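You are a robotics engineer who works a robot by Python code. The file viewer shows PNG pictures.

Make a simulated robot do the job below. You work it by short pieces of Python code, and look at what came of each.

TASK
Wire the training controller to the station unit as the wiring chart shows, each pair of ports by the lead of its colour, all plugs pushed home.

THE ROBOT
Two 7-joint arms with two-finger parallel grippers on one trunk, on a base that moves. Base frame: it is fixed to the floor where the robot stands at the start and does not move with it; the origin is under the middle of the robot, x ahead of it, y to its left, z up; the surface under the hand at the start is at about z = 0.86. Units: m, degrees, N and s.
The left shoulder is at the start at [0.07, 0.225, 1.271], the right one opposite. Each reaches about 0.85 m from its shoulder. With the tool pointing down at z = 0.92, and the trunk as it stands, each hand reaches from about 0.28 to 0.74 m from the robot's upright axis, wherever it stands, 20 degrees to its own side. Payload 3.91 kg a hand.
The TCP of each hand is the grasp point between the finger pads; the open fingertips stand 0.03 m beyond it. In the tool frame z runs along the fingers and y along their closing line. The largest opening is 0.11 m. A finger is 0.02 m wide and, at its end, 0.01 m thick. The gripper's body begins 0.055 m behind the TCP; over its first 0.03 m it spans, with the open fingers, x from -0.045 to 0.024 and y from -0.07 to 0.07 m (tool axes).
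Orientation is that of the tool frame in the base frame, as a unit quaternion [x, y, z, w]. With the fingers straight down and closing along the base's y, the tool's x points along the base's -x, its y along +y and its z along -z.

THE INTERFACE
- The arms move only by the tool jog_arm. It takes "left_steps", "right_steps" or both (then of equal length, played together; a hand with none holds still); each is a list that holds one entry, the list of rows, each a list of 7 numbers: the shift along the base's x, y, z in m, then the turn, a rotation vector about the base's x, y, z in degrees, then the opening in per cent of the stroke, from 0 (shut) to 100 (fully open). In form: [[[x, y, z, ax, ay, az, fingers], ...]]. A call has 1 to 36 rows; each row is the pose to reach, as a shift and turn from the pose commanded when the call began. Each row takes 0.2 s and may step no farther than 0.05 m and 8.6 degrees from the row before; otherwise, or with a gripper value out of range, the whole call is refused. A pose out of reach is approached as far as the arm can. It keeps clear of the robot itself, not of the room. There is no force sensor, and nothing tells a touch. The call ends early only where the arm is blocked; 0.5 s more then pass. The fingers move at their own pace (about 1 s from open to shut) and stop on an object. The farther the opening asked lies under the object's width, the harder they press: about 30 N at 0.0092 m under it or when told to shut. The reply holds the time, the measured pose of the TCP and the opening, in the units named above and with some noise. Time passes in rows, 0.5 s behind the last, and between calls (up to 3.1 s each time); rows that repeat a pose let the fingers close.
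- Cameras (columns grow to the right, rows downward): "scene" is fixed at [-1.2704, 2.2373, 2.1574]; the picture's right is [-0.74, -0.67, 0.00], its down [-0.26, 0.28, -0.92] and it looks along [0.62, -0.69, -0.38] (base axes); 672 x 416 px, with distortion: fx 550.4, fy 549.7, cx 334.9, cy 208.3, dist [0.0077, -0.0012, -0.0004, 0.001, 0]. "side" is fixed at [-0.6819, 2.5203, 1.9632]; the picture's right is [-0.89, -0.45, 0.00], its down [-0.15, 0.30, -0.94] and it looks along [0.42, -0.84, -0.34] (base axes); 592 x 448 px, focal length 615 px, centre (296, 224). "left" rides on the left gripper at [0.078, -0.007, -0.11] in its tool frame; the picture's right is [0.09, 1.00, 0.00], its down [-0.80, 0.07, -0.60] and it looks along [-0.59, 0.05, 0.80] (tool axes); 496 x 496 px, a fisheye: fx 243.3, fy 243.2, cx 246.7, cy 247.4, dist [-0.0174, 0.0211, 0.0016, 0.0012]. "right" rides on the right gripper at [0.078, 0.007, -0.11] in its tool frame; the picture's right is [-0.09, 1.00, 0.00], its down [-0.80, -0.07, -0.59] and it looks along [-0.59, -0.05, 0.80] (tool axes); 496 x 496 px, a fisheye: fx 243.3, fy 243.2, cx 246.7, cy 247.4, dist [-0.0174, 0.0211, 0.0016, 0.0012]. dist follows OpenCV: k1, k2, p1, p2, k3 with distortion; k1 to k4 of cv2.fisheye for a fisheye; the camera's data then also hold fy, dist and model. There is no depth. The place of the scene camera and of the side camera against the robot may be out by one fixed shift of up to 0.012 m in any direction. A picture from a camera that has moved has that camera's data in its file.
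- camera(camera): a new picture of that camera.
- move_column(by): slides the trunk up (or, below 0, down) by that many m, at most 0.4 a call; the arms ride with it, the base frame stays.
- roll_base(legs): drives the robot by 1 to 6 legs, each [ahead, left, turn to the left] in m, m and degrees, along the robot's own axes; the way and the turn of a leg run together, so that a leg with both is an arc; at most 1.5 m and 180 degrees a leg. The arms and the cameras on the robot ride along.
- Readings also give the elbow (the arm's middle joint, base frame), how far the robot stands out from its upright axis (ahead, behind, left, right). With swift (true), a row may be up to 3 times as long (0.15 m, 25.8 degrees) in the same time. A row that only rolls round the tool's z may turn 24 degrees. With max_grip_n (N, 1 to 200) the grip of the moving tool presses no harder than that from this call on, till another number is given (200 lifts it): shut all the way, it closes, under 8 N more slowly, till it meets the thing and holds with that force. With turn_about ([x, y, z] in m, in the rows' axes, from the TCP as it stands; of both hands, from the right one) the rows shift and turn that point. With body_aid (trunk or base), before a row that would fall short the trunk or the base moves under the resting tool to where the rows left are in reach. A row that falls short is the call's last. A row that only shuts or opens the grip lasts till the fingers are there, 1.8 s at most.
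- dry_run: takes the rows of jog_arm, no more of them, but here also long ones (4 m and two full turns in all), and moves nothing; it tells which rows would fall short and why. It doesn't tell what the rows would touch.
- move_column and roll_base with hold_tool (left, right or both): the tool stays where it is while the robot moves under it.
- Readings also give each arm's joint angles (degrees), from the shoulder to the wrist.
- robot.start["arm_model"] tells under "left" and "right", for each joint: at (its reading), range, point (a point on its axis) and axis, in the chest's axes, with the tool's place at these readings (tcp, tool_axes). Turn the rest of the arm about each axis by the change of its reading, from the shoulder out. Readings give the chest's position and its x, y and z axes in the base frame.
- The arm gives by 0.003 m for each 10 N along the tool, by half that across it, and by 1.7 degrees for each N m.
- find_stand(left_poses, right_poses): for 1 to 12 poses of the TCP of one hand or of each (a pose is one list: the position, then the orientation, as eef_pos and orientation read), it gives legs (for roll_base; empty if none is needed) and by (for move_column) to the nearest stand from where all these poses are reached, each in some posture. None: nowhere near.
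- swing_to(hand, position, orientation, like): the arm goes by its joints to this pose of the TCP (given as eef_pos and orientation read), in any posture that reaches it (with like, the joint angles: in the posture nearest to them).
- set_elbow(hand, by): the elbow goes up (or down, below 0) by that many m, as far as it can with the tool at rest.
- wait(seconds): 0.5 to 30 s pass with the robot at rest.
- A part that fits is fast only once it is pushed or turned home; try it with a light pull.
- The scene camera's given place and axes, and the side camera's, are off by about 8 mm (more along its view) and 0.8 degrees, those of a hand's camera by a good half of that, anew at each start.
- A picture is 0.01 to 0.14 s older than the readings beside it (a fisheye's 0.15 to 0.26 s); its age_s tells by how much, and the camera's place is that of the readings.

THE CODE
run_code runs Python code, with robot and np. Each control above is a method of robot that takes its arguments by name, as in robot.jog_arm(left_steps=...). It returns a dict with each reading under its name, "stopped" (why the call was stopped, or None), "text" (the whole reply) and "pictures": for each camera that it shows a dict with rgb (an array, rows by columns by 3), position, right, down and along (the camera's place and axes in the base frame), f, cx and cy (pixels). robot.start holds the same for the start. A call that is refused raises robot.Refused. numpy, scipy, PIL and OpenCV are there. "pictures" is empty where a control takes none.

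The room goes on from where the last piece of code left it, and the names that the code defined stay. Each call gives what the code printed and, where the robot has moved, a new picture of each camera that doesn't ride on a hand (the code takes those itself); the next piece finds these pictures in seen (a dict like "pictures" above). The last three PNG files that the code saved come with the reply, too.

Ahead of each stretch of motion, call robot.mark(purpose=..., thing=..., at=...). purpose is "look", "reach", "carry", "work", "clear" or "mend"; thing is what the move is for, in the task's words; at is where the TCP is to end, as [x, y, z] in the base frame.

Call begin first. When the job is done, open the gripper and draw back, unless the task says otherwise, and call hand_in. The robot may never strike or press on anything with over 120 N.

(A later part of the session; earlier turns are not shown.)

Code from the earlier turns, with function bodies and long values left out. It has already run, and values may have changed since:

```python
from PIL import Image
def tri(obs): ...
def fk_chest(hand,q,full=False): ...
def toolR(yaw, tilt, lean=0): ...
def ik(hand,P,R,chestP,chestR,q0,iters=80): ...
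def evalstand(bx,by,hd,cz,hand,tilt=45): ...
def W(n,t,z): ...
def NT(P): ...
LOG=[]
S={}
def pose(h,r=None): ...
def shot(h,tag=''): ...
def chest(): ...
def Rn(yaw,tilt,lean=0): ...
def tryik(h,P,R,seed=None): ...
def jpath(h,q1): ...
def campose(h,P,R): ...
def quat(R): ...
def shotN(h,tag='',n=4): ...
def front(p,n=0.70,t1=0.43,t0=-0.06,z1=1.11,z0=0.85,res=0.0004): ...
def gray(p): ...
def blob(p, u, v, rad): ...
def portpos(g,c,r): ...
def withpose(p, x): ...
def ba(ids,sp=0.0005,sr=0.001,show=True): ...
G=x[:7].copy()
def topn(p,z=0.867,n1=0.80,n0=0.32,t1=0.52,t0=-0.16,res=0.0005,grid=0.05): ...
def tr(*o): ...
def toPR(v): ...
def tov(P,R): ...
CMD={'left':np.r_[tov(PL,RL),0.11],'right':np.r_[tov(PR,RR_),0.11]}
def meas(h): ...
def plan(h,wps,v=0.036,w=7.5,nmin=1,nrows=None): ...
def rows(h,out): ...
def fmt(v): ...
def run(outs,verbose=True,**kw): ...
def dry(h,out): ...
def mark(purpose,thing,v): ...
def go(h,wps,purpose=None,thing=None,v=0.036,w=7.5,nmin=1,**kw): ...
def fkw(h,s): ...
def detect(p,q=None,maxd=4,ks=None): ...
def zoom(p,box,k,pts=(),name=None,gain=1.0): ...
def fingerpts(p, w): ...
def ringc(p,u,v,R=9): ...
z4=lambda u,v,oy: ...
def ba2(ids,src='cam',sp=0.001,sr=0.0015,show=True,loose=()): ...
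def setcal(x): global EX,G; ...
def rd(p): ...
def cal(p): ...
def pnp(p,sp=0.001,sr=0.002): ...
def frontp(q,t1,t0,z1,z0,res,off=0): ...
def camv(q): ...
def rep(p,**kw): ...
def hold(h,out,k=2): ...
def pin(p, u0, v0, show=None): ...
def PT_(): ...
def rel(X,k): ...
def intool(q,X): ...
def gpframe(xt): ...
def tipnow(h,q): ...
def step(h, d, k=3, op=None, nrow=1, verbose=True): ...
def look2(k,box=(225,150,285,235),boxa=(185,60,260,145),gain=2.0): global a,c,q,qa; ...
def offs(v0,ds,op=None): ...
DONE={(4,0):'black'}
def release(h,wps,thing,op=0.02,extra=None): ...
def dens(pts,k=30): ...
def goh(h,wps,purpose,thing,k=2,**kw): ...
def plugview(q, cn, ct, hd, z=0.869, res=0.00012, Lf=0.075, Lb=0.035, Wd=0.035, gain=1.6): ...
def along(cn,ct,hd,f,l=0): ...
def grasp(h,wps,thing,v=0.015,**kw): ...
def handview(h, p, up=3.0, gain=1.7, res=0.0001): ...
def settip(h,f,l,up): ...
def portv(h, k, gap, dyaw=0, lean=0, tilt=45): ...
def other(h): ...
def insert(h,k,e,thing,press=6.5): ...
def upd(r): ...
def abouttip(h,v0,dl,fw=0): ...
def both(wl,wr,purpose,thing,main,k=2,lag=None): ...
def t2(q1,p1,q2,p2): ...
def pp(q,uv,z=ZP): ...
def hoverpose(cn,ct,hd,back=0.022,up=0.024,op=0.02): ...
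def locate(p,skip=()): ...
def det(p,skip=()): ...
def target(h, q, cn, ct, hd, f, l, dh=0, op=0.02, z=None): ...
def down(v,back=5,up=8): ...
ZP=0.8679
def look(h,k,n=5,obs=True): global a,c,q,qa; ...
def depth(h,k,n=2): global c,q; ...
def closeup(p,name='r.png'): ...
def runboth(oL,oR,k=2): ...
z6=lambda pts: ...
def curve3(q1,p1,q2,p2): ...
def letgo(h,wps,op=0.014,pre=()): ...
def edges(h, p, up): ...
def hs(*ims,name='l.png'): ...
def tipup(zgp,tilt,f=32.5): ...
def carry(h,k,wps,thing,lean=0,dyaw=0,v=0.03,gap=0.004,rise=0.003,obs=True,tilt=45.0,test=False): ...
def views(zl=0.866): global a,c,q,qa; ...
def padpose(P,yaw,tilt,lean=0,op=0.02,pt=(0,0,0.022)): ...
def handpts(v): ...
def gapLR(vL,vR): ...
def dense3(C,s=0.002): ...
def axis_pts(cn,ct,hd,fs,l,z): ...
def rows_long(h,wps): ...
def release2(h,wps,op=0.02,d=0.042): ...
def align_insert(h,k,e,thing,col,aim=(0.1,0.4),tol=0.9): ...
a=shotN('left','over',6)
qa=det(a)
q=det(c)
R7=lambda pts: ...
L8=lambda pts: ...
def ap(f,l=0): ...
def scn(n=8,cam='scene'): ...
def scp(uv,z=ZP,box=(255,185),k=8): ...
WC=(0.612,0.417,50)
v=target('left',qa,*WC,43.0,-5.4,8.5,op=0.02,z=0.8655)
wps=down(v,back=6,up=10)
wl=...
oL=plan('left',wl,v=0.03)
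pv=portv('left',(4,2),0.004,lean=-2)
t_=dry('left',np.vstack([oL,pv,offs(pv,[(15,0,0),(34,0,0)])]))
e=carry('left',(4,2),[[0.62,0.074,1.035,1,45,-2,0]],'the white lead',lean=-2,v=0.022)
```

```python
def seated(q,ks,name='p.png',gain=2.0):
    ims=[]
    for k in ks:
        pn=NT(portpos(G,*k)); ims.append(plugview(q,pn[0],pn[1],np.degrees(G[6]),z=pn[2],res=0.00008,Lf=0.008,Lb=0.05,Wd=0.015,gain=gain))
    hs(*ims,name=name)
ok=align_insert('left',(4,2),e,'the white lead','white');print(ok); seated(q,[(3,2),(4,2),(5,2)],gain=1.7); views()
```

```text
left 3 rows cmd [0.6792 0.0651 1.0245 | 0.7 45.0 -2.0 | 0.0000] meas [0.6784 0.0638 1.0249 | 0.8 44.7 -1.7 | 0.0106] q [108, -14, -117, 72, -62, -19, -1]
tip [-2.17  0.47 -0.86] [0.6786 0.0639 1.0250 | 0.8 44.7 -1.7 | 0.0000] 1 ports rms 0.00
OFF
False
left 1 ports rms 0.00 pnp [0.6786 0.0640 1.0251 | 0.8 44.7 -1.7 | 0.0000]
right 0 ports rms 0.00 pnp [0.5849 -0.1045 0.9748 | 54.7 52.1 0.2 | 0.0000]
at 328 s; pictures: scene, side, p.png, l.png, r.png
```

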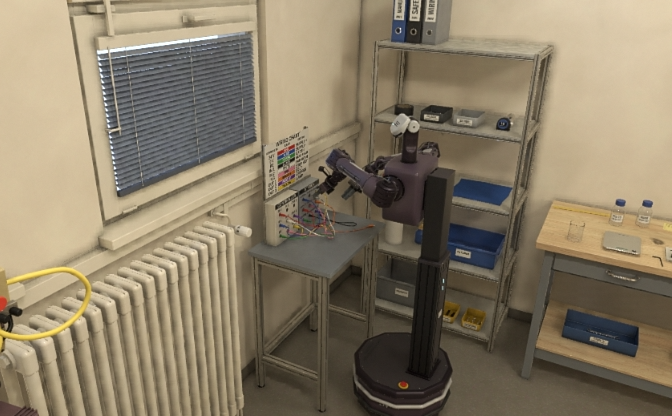

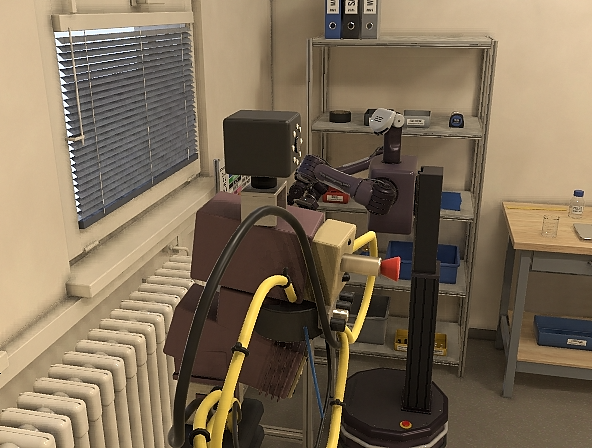

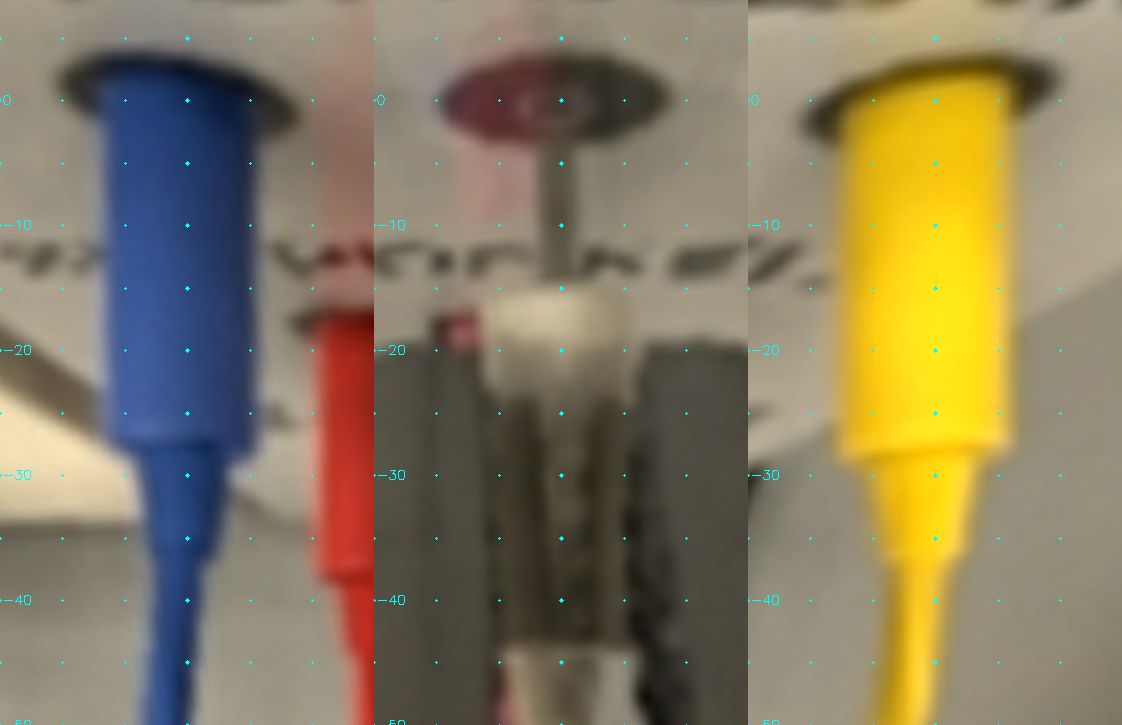

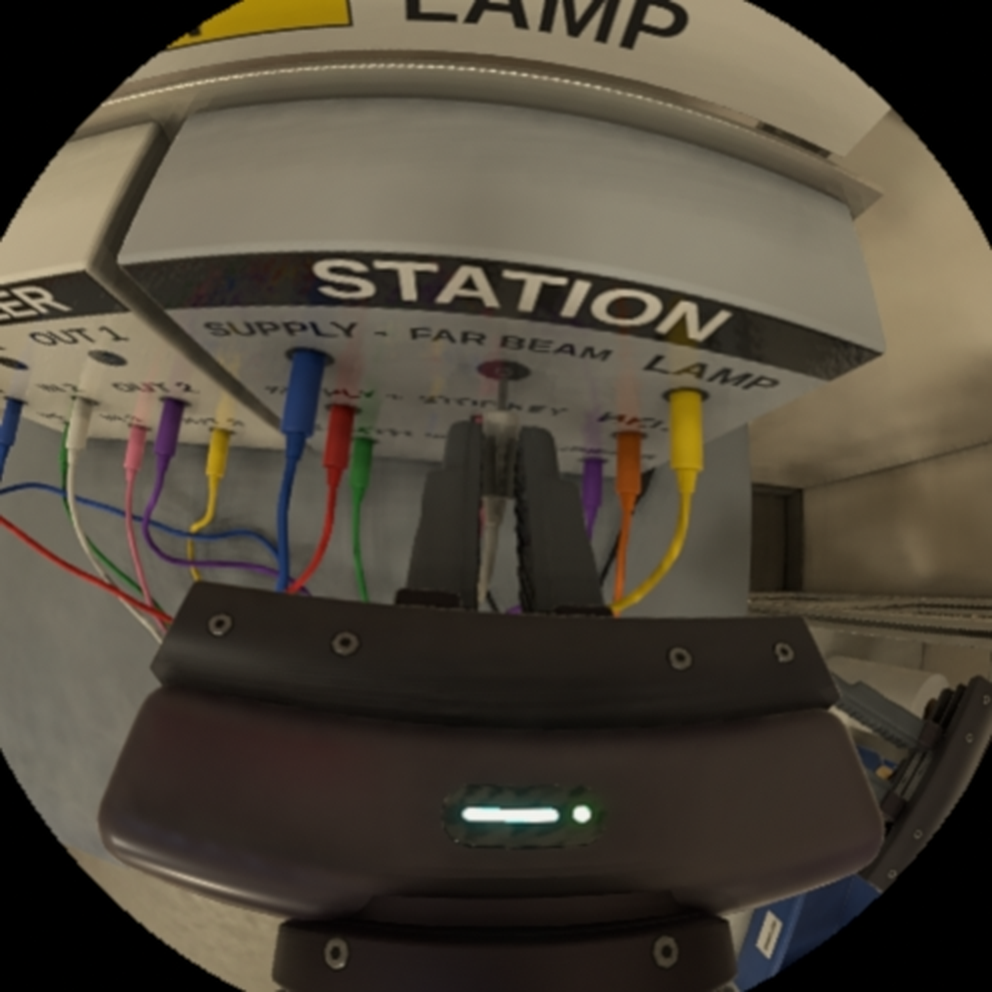

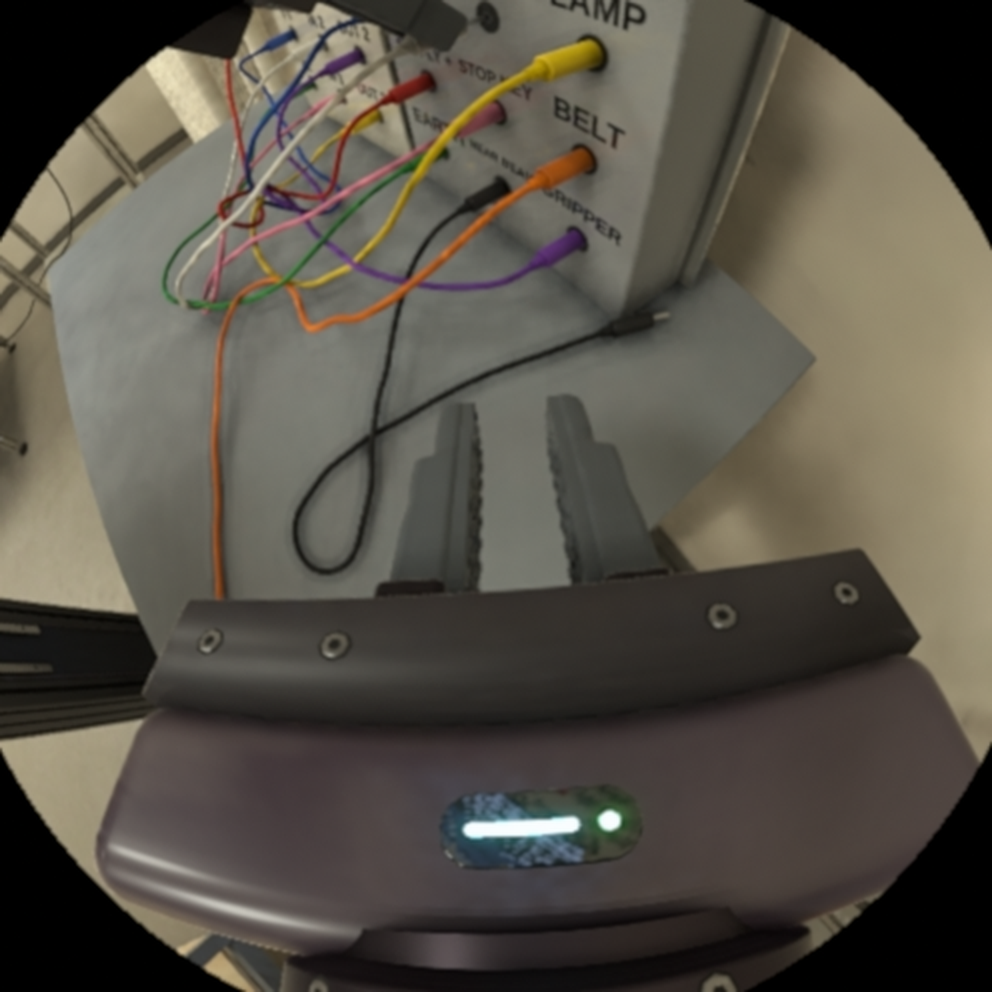

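```python
e=look('left',(4,2),n=8)
```

```text
tip [-2.12  0.52 -0.8 ] [0.6787 0.0640 1.0251 | 0.8 44.7 -1.7 | 0.0000] 1 ports rms 0.00
obs box 199 0 0 ports rms 0.00 1 mm up = px [-0.9 -8.8]
at 328 s; pictures: r.png
```

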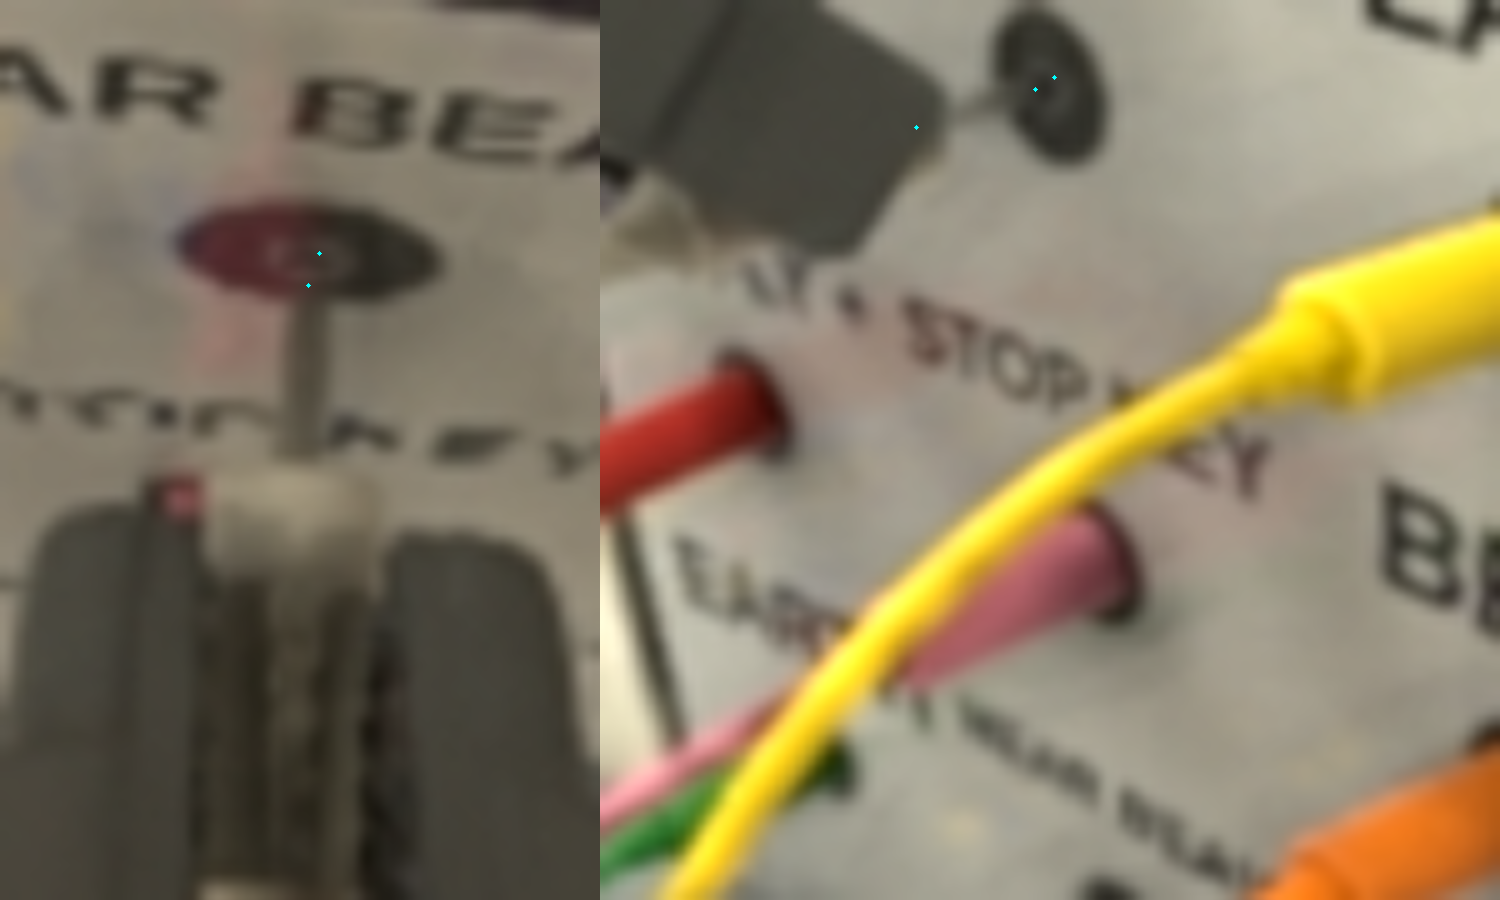

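```python
ok=insert('left',(4,2),np.array([-2.12,0.0,-0.6]),'the white lead');print(ok); seated(q,[(3,2),(4,2),(5,2)],gain=1.7); views()
```

```text
left 5 rows cmd [0.6883 0.0652 1.0251 | 0.7 45.0 -2.0 | 0.0000] meas [0.6851 0.0639 1.0253 | 0.7 44.2 -1.7 | 0.0103] q [108, -14, -118, 70, -61, -18, -3]
  tip [ 4.68  0.66 -0.46] 1 ports rms 0.00 tilt 44.2
left 5 rows cmd [0.7021 0.0654 1.0251 | 0.7 45.0 -2.0 | 0.0000] meas [0.6957 0.0628 1.0261 | 0.9 43.8 -1.5 | 0.0103] q [105, -13, -115, 66, -62, -19, -8]
  tip [14.67  0.03  0.38] 1 ports rms 0.00 tilt 43.8
left 3 rows cmd [0.6936 0.0653 1.0251 | 0.7 45.0 -2.0 | 0.0000] meas [0.6956 0.0628 1.0257 | 1.0 44.5 -1.7 | 0.0103] q [105, -13, -115, 68, -62, -20, -6]
  tip [14.6   0.22  0.51] 1 ports rms 0.00 tilt 44.5
holds
True
left 1 ports rms 0.00 pnp [0.6954 0.0638 1.0265 | 0.9 44.5 -1.7 | 0.0000]
right 0 ports rms 0.00 pnp [0.5872 -0.1060 0.9747 | 54.8 52.1 0.3 | 0.0000]
at 331 s; pictures: scene, side, p.png, l.png, r.png
```

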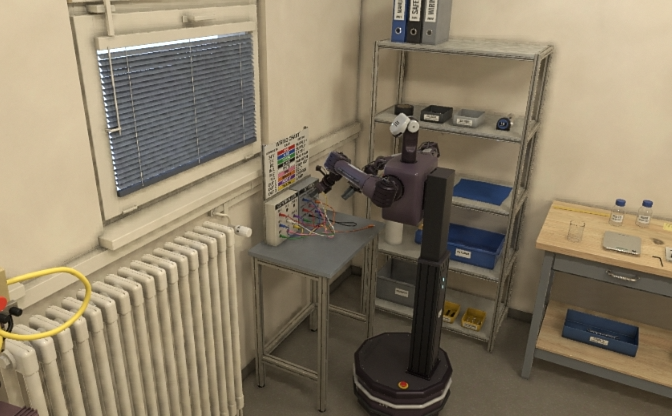

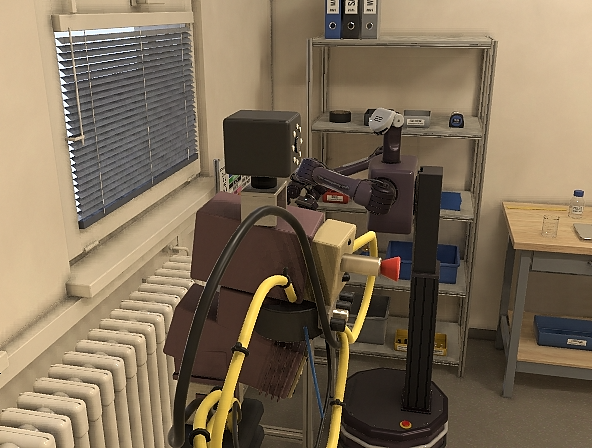

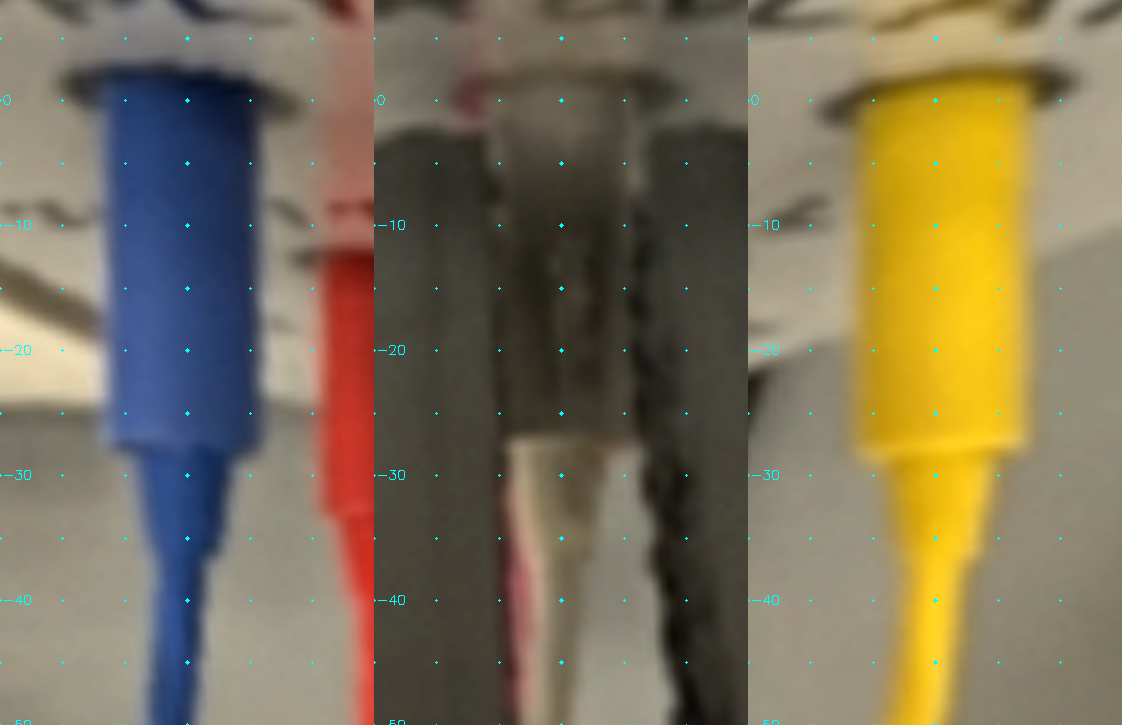

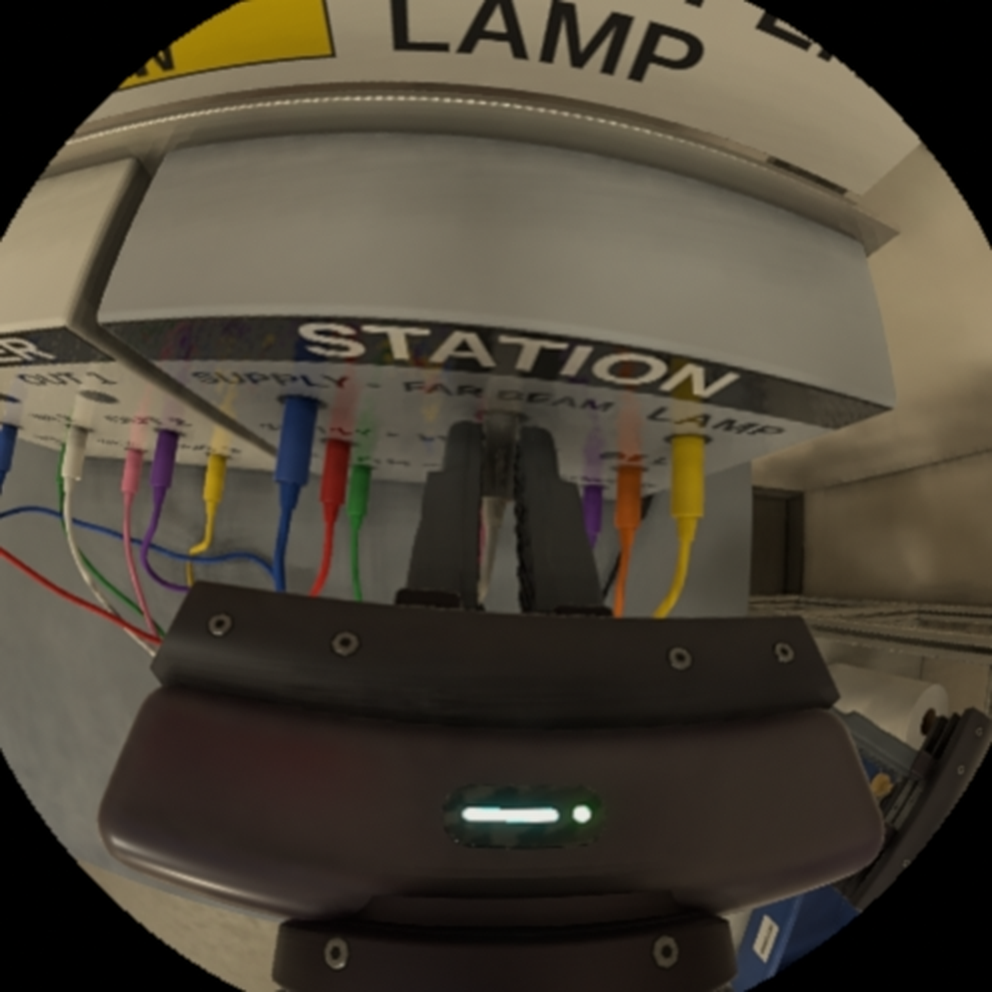

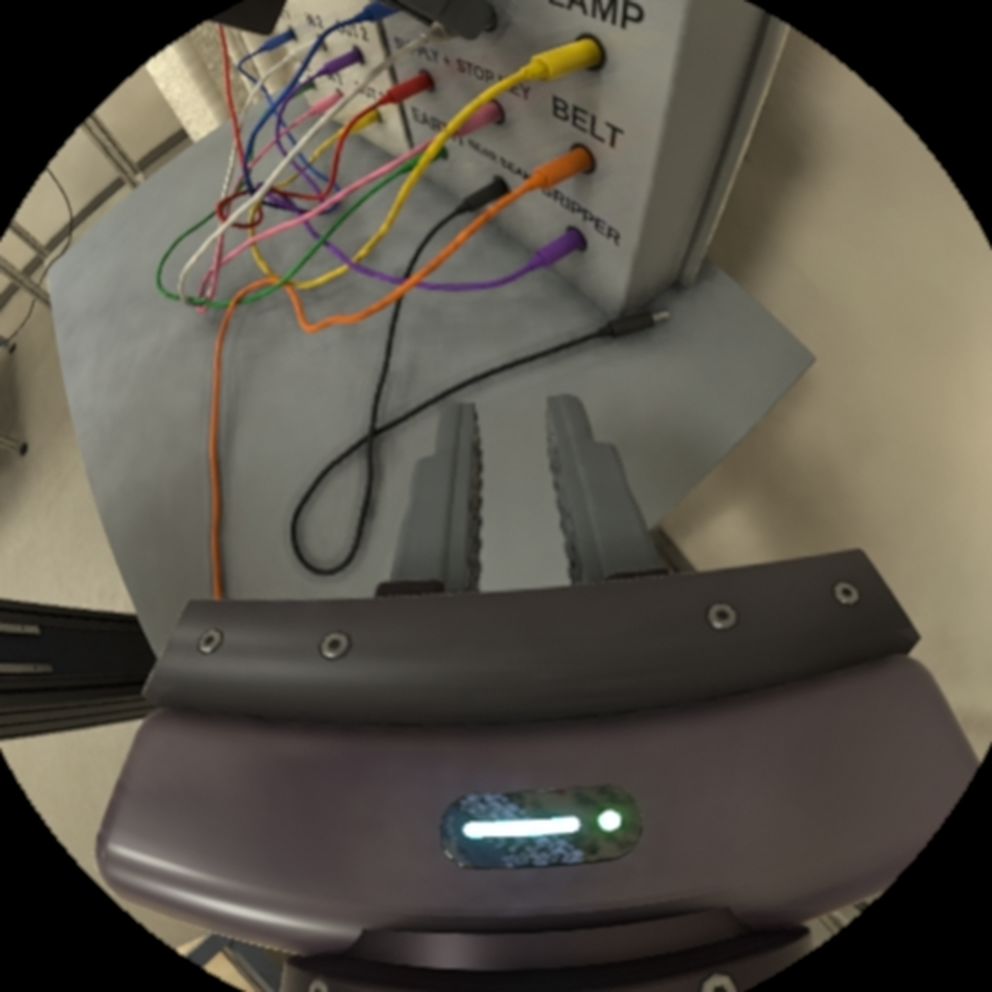

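```python
DONE[(4,2)]='white'
pk=[p_ for p_ in LOG if p_['tag']=='grip the pink lead'][-1]; qk=det(pk)
for uv in [(665,50),(660,66),(653,90),(645,125),(628,180),(605,280)]: print(uv,np.round(pp(qk,uv),4))
sc=scn(12); zoom(sc,(325,200,385,245),16,name='p.png',gain=1.3)
Image.fromarray(plugview(qk,0.385,-0.045,-120,z=ZP,Lf=0.05,res=0.0002,Wd=0.05,Lb=0.06)).save('l.png')
```

```text
left 0 ports rms 0.00 pnp [0.5346 0.1394 0.8670 | -107.6 44.9 0.1 | 0.0000]
(665, 50) [ 0.3659 -0.1022  0.869 ]
(660, 66) [ 0.38   -0.0806  0.869 ]
(653, 90) [ 0.3979 -0.0527  0.869 ]
(645, 125) [ 0.4181 -0.0191  0.869 ]
(628, 180) [0.445  0.0222 0.869 ]
(605, 280) [0.476  0.0757 0.869 ]
at 331 s; pictures: p.png, l.png
```

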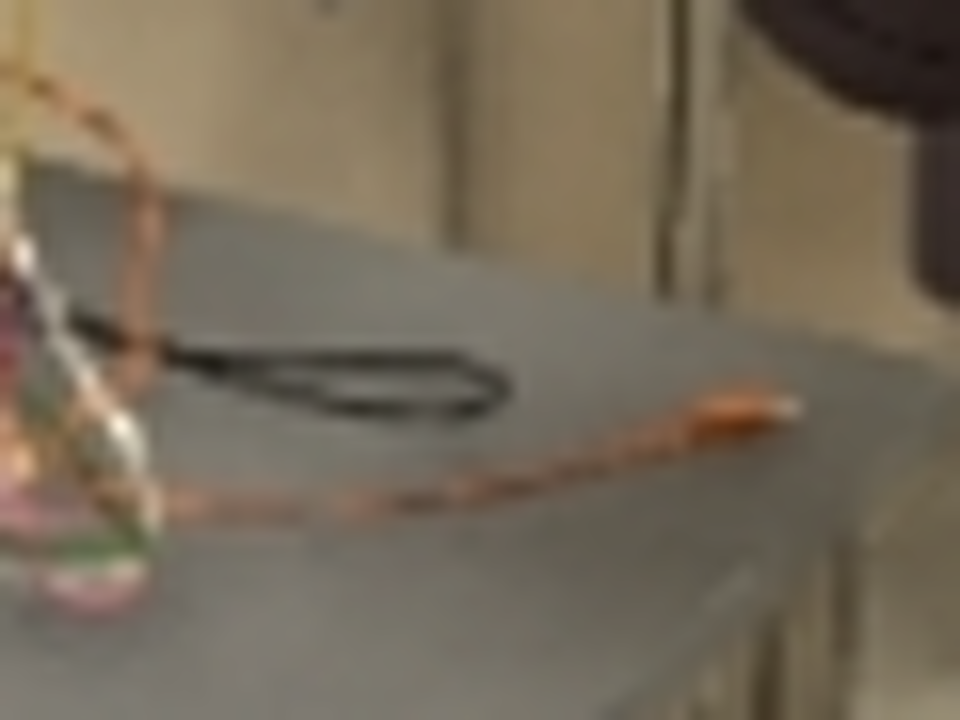

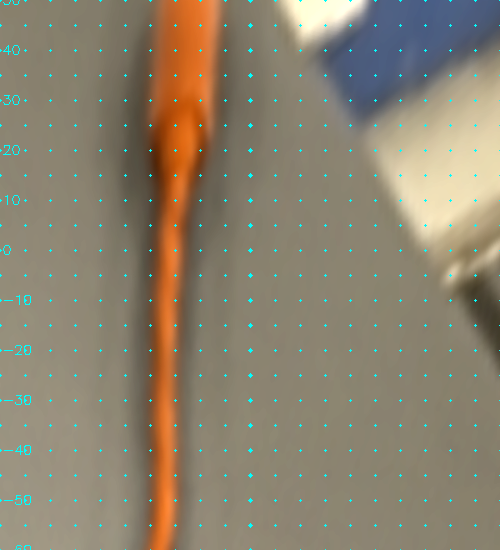

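```python
OC=(0.385,-0.070,-124)
hv=hoverpose(*OC,back=0.04,up=0.04)
o1=release2('left',[],op=0.019)
c0=CMD['left'].copy();CMD['left']=o1[-1].copy()
o=plan('left',[[0.595,0.062,1.085,-10,45,0,0.02],[0.505,0.045,1.06,-55,45,0,0.02],[0.435,0.0,0.98,-103,45,0,0.02],hv],w=8)
CMD['left']=c0
print(len(o1),len(o),dry('left',np.vstack([o1,o,[0.385,-0.07,0.8655,-124,45,0,0.02]]))[:600])
print([round(gapLR(v,CMD['right']),3) for v in o], round(gapLR([0.385,-0.07,0.8655,-124,45,0,0.02],CMD['right']),3))
qq=S['left_joint angles']
for v in list(o[::4])+[[0.385,-0.07,0.8655,-124,45,0,0.02]]: qq=tryik('left',*toPR(v),seed=qq)
```

```text
5 19 every row is in reach
[np.float64(0.116), np.float64(0.117), np.float64(0.122), np.float64(0.129), np.float64(0.14), np.float64(0.138), np.float64(0.133), np.float64(0.129), np.float64(0.126), np.float64(0.126), np.float64(0.127), np.float64(0.124), np.float64(0.117), np.float64(0.113), np.float64(0.114), np.float64(0.113), np.float64(0.097), np.float64(0.087), np.float64(0.083)] 0.078
left [ 106   -7 -105   80  -72  -26   -4] err 0.0000 margin 12 elbow [0.42 0.35 1.35]
left [ 110    6 -101  108  -63  -28  -16] err 0.0000 margin 21 elbow [0.42 0.42 1.37]
left [ 90  22 -90 116 -52 -25 -62] err 0.0000 margin 28 elbow [0.42 0.5  1.27]
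left [ 80  23 -88 109 -46  -7 -97] err 0.0000 margin 35 elbow [0.41 0.5  1.22]
left [  80    8 -101   89  -41   17 -124] err 0.0000 margin 31 elbow [0.43 0.43 1.22]
left [  74   -6 -108   73  -37   22 -131] err 0.0000 margin 17 elbow [0.42 0.36 1.19]
at 331 s; pictures: scene, side
```

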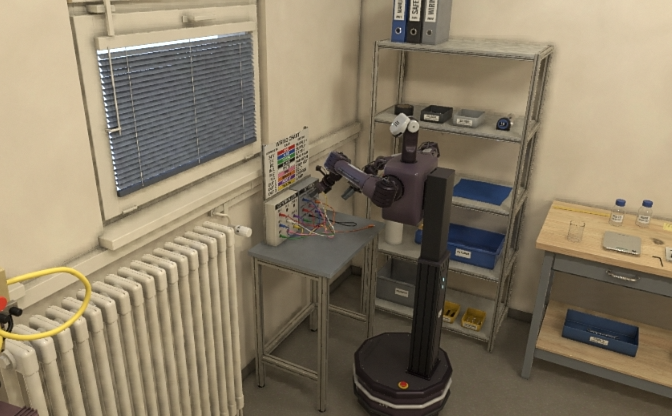

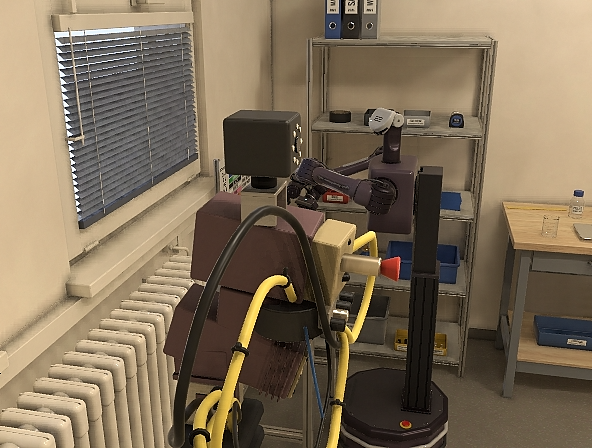

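```python
mark('clear','the white lead',o1[-1]); run({'left':o1})
mark('reach','the orange lead',o[-1]); run({'left':hold('left',o,2)}); views()
Image.fromarray(plugview(qa,*OC,z=ZP,Lf=0.05)).save('p.png')
```

```text
left 5 rows cmd [0.6657 0.0660 1.0577 | 0.7 45.0 -2.0 | 0.0190] meas [0.6642 0.0637 1.0601 | 0.8 44.7 -1.7 | 0.0191] q [109, -10, -110, 75, -68, -20, -2]
left 21 rows cmd [0.4074 -0.0368 0.9060 | -124.0 45.0 0.0 | 0.0200] meas [0.4074 -0.0385 0.9077 | -123.9 44.9 0.1 | 0.0191] q [95, -5, -126, 83, -12, 30, -110]
left 0 ports rms 0.00 pnp [0.4075 -0.0385 0.9077 | -124.0 44.9 0.0 | 0.0000]
right 0 ports rms 0.00 pnp [0.5860 -0.1052 0.9765 | 54.8 52.2 0.2 | 0.0000]
at 337 s; pictures: scene, side, l.png, r.png, p.png
```

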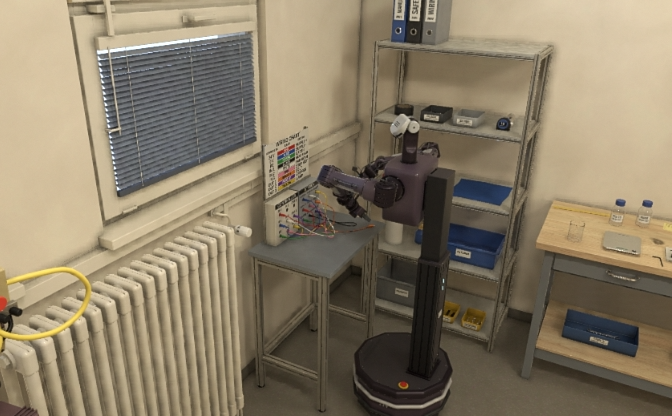

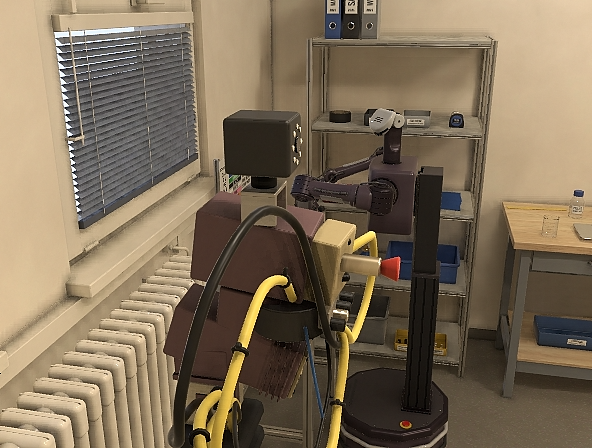

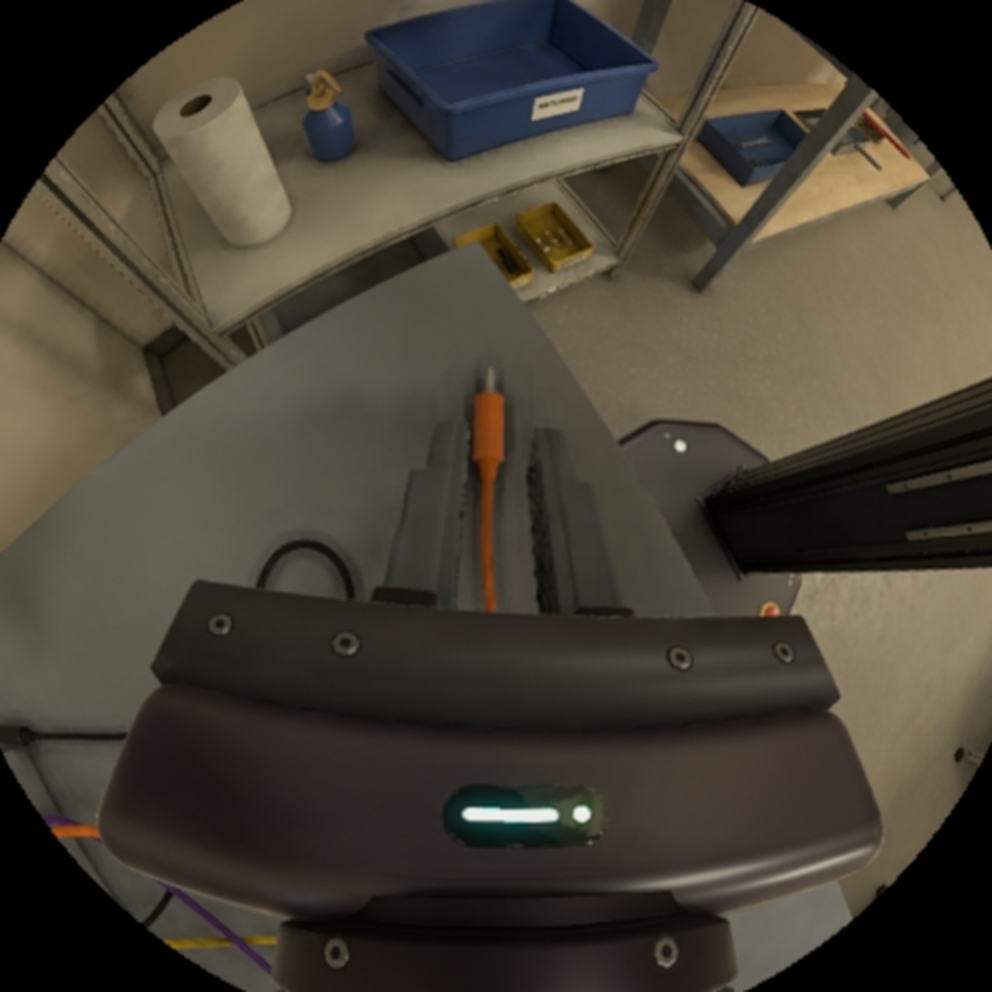

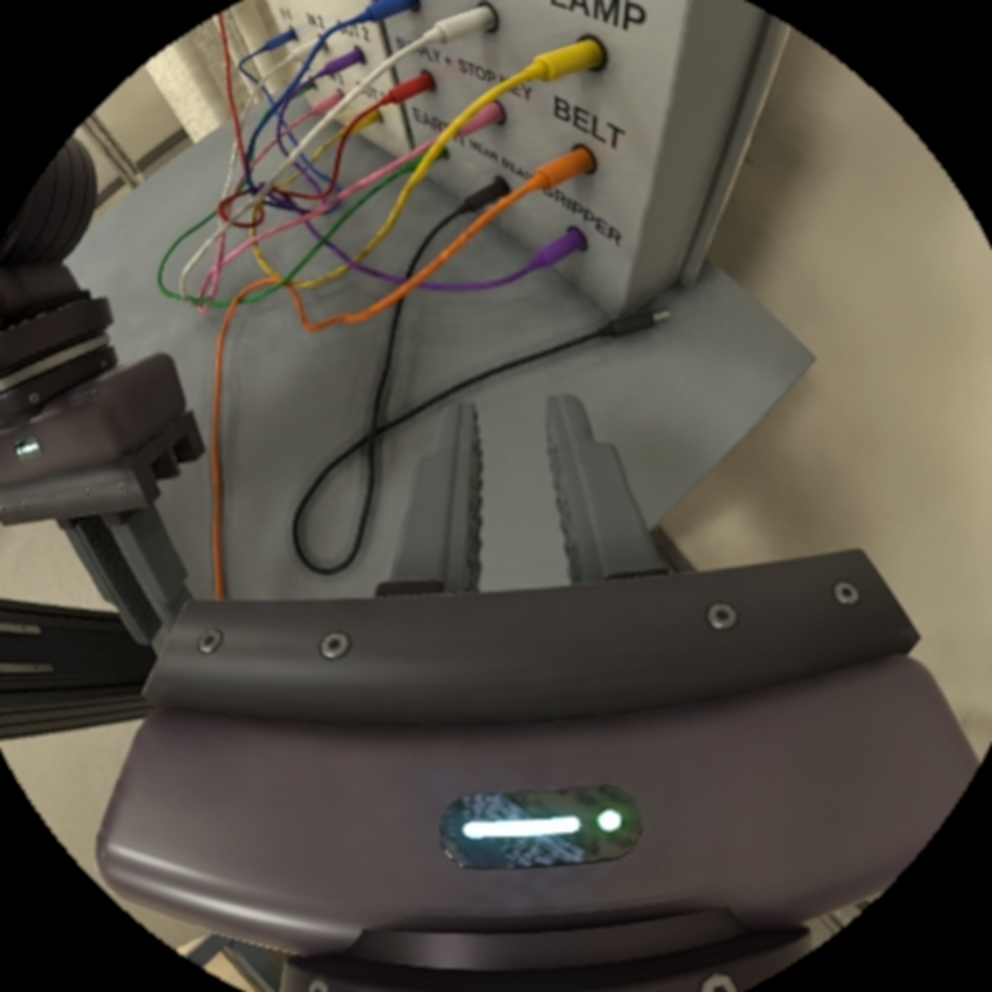

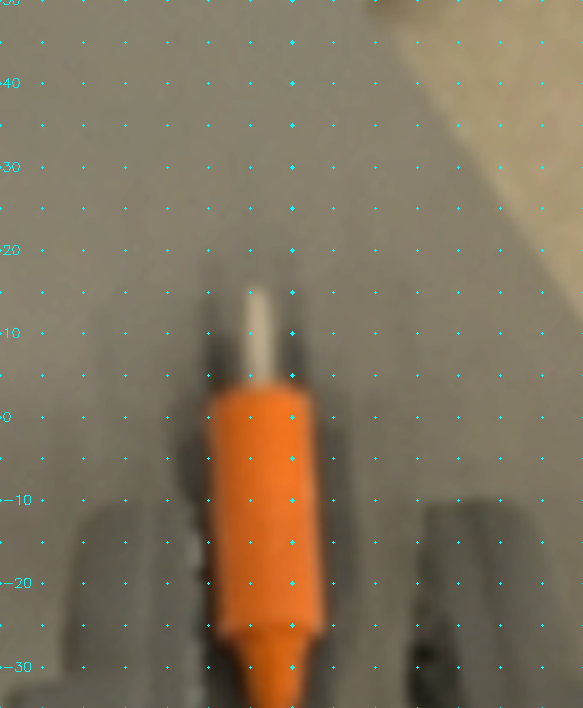

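```python
v=target('left',qa,*OC,16.2,2.9,2.8,op=0.02,z=0.8650);print(fmt(v))
p,q_=grasp('left',down(v,back=6,up=10),'the orange lead',v=0.015)
Image.fromarray(handview('left',p,1.0)).save('p.png'); views()
```

```text
[0.3967 -0.0565 0.8650 | -121.2 45.0 0.0 | 0.0200]
left 7 rows cmd [0.3967 -0.0565 0.8650 | -121.2 45.0 0.0 | 0.0000] meas [0.3966 -0.0581 0.8664 | -121.4 44.8 -0.0 | 0.0111] q [87, -8, -126, 77, -14, 26, -112]
left 0 ports rms 0.00 pnp [0.3967 -0.0581 0.8664 | -121.4 44.8 -0.1 | 0.0000]
left 0 ports rms 0.00 pnp [0.3967 -0.0581 0.8664 | -121.4 44.8 -0.1 | 0.0000]
right 0 ports rms 0.00 pnp [0.5860 -0.1053 0.9764 | 54.8 52.2 0.2 | 0.0000]
at 339 s; pictures: scene, side, p.png, l.png, r.png
```

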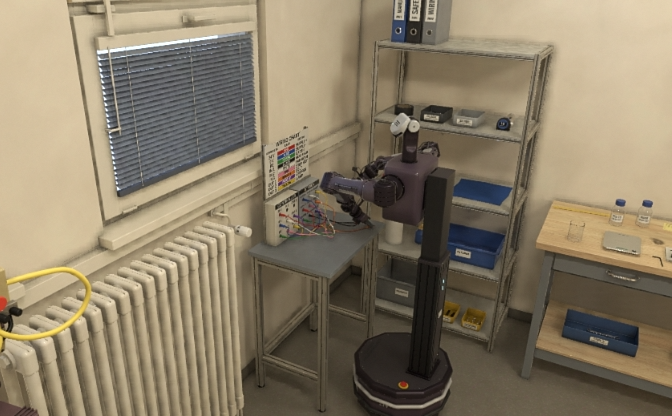

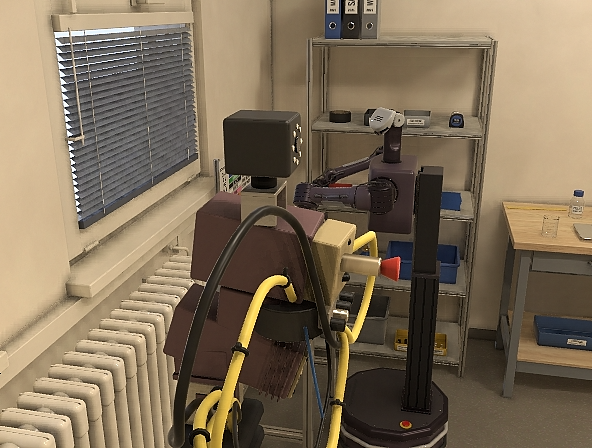

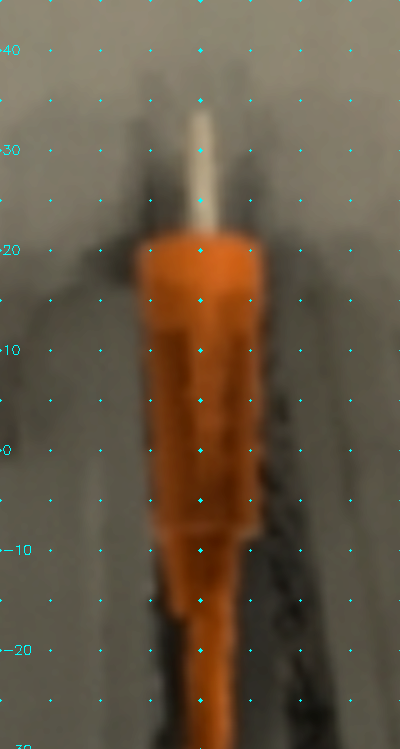

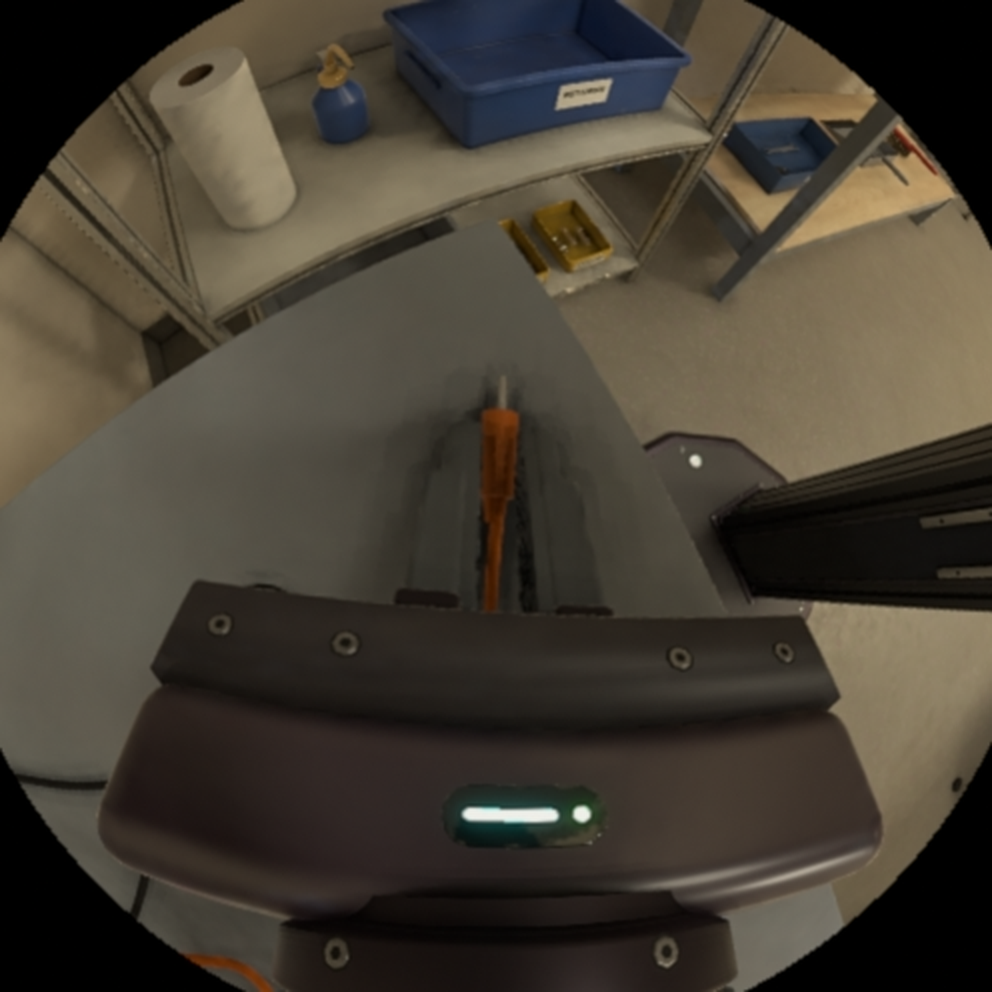

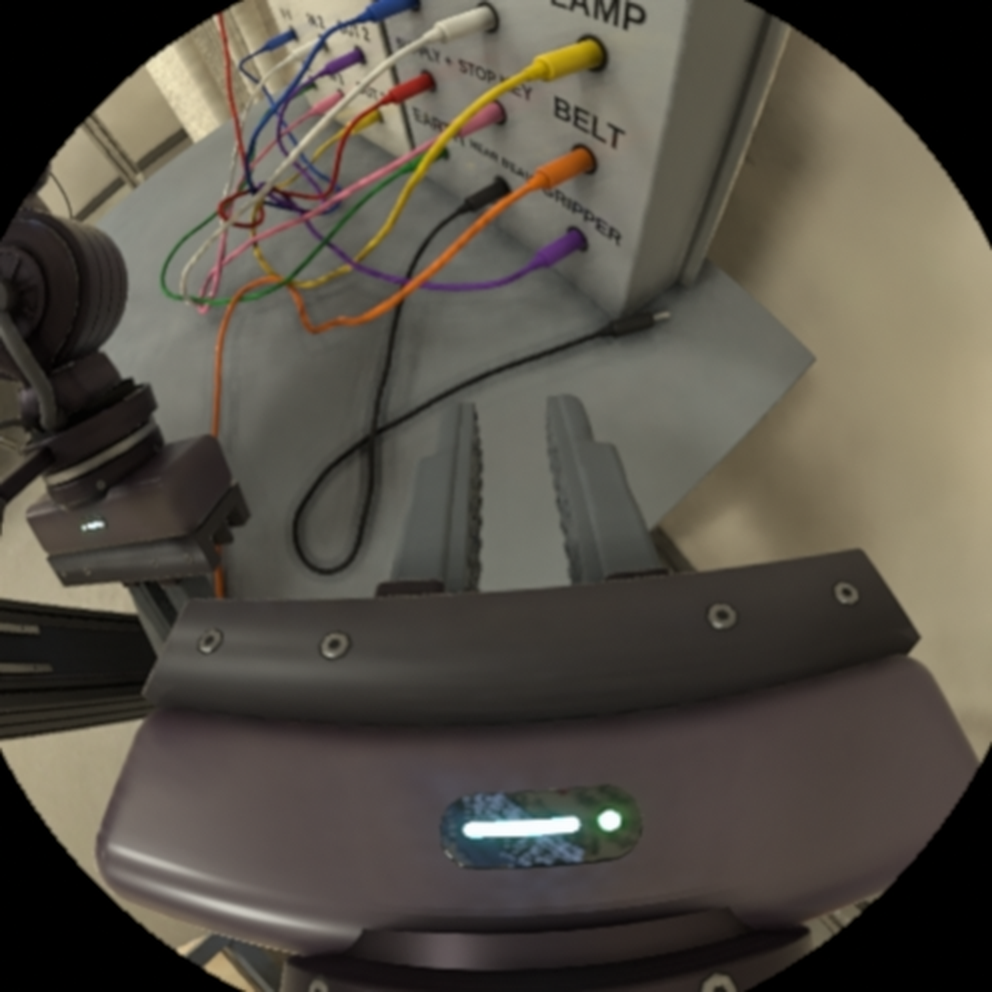

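```python
settip('left',33.8,-0.1,1.2)
wl=[[0.405,-0.042,0.905,-115,45,0,0],[0.435,0.025,0.995,-78,45,0,0],[0.490,0.130,1.055,-36,45,0,0],[0.575,0.212,1.050,-6,45,0,0]]
oL=plan('left',wl,v=0.03,w=8)
pv=portv('left',(2,2),0.004,lean=0)
t_=dry('left',np.vstack([oL,pv,offs(pv,[(15,0,0),(34,0,0)])]));print(len(oL),t_,fmt(pv),min(gapLR(v,CMD['right']) for v in oL))
if 'every row' in t_:
    mark('carry','the orange lead',oL[-1]); run({'left':hold('left',oL,2)}); views()
    sc=scn(8);zoom(sc,(255,175,385,275),8,name='p.png',gain=1.3)
```

```text
18 every row is in reach [0.6744 0.2258 1.0255 | 0.7 45.0 0.0 | 0.0000] 0.08896690404493192
left 20 rows cmd [0.5750 0.2120 1.0500 | -6.0 45.0 0.0 | 0.0000] meas [0.5750 0.2095 1.0503 | -6.2 44.8 0.1 | 0.0111] q [111, 21, -109, 119, -71, -33, 1]
left 2 ports rms 0.01 pnp [0.5748 0.2107 1.0504 | -6.1 44.8 0.1 | 0.0000]
right 0 ports rms 0.00 pnp [0.5859 -0.1055 0.9764 | 54.8 52.2 0.2 | 0.0000]
at 343 s; pictures: scene, side, l.png, r.png, p.png
```

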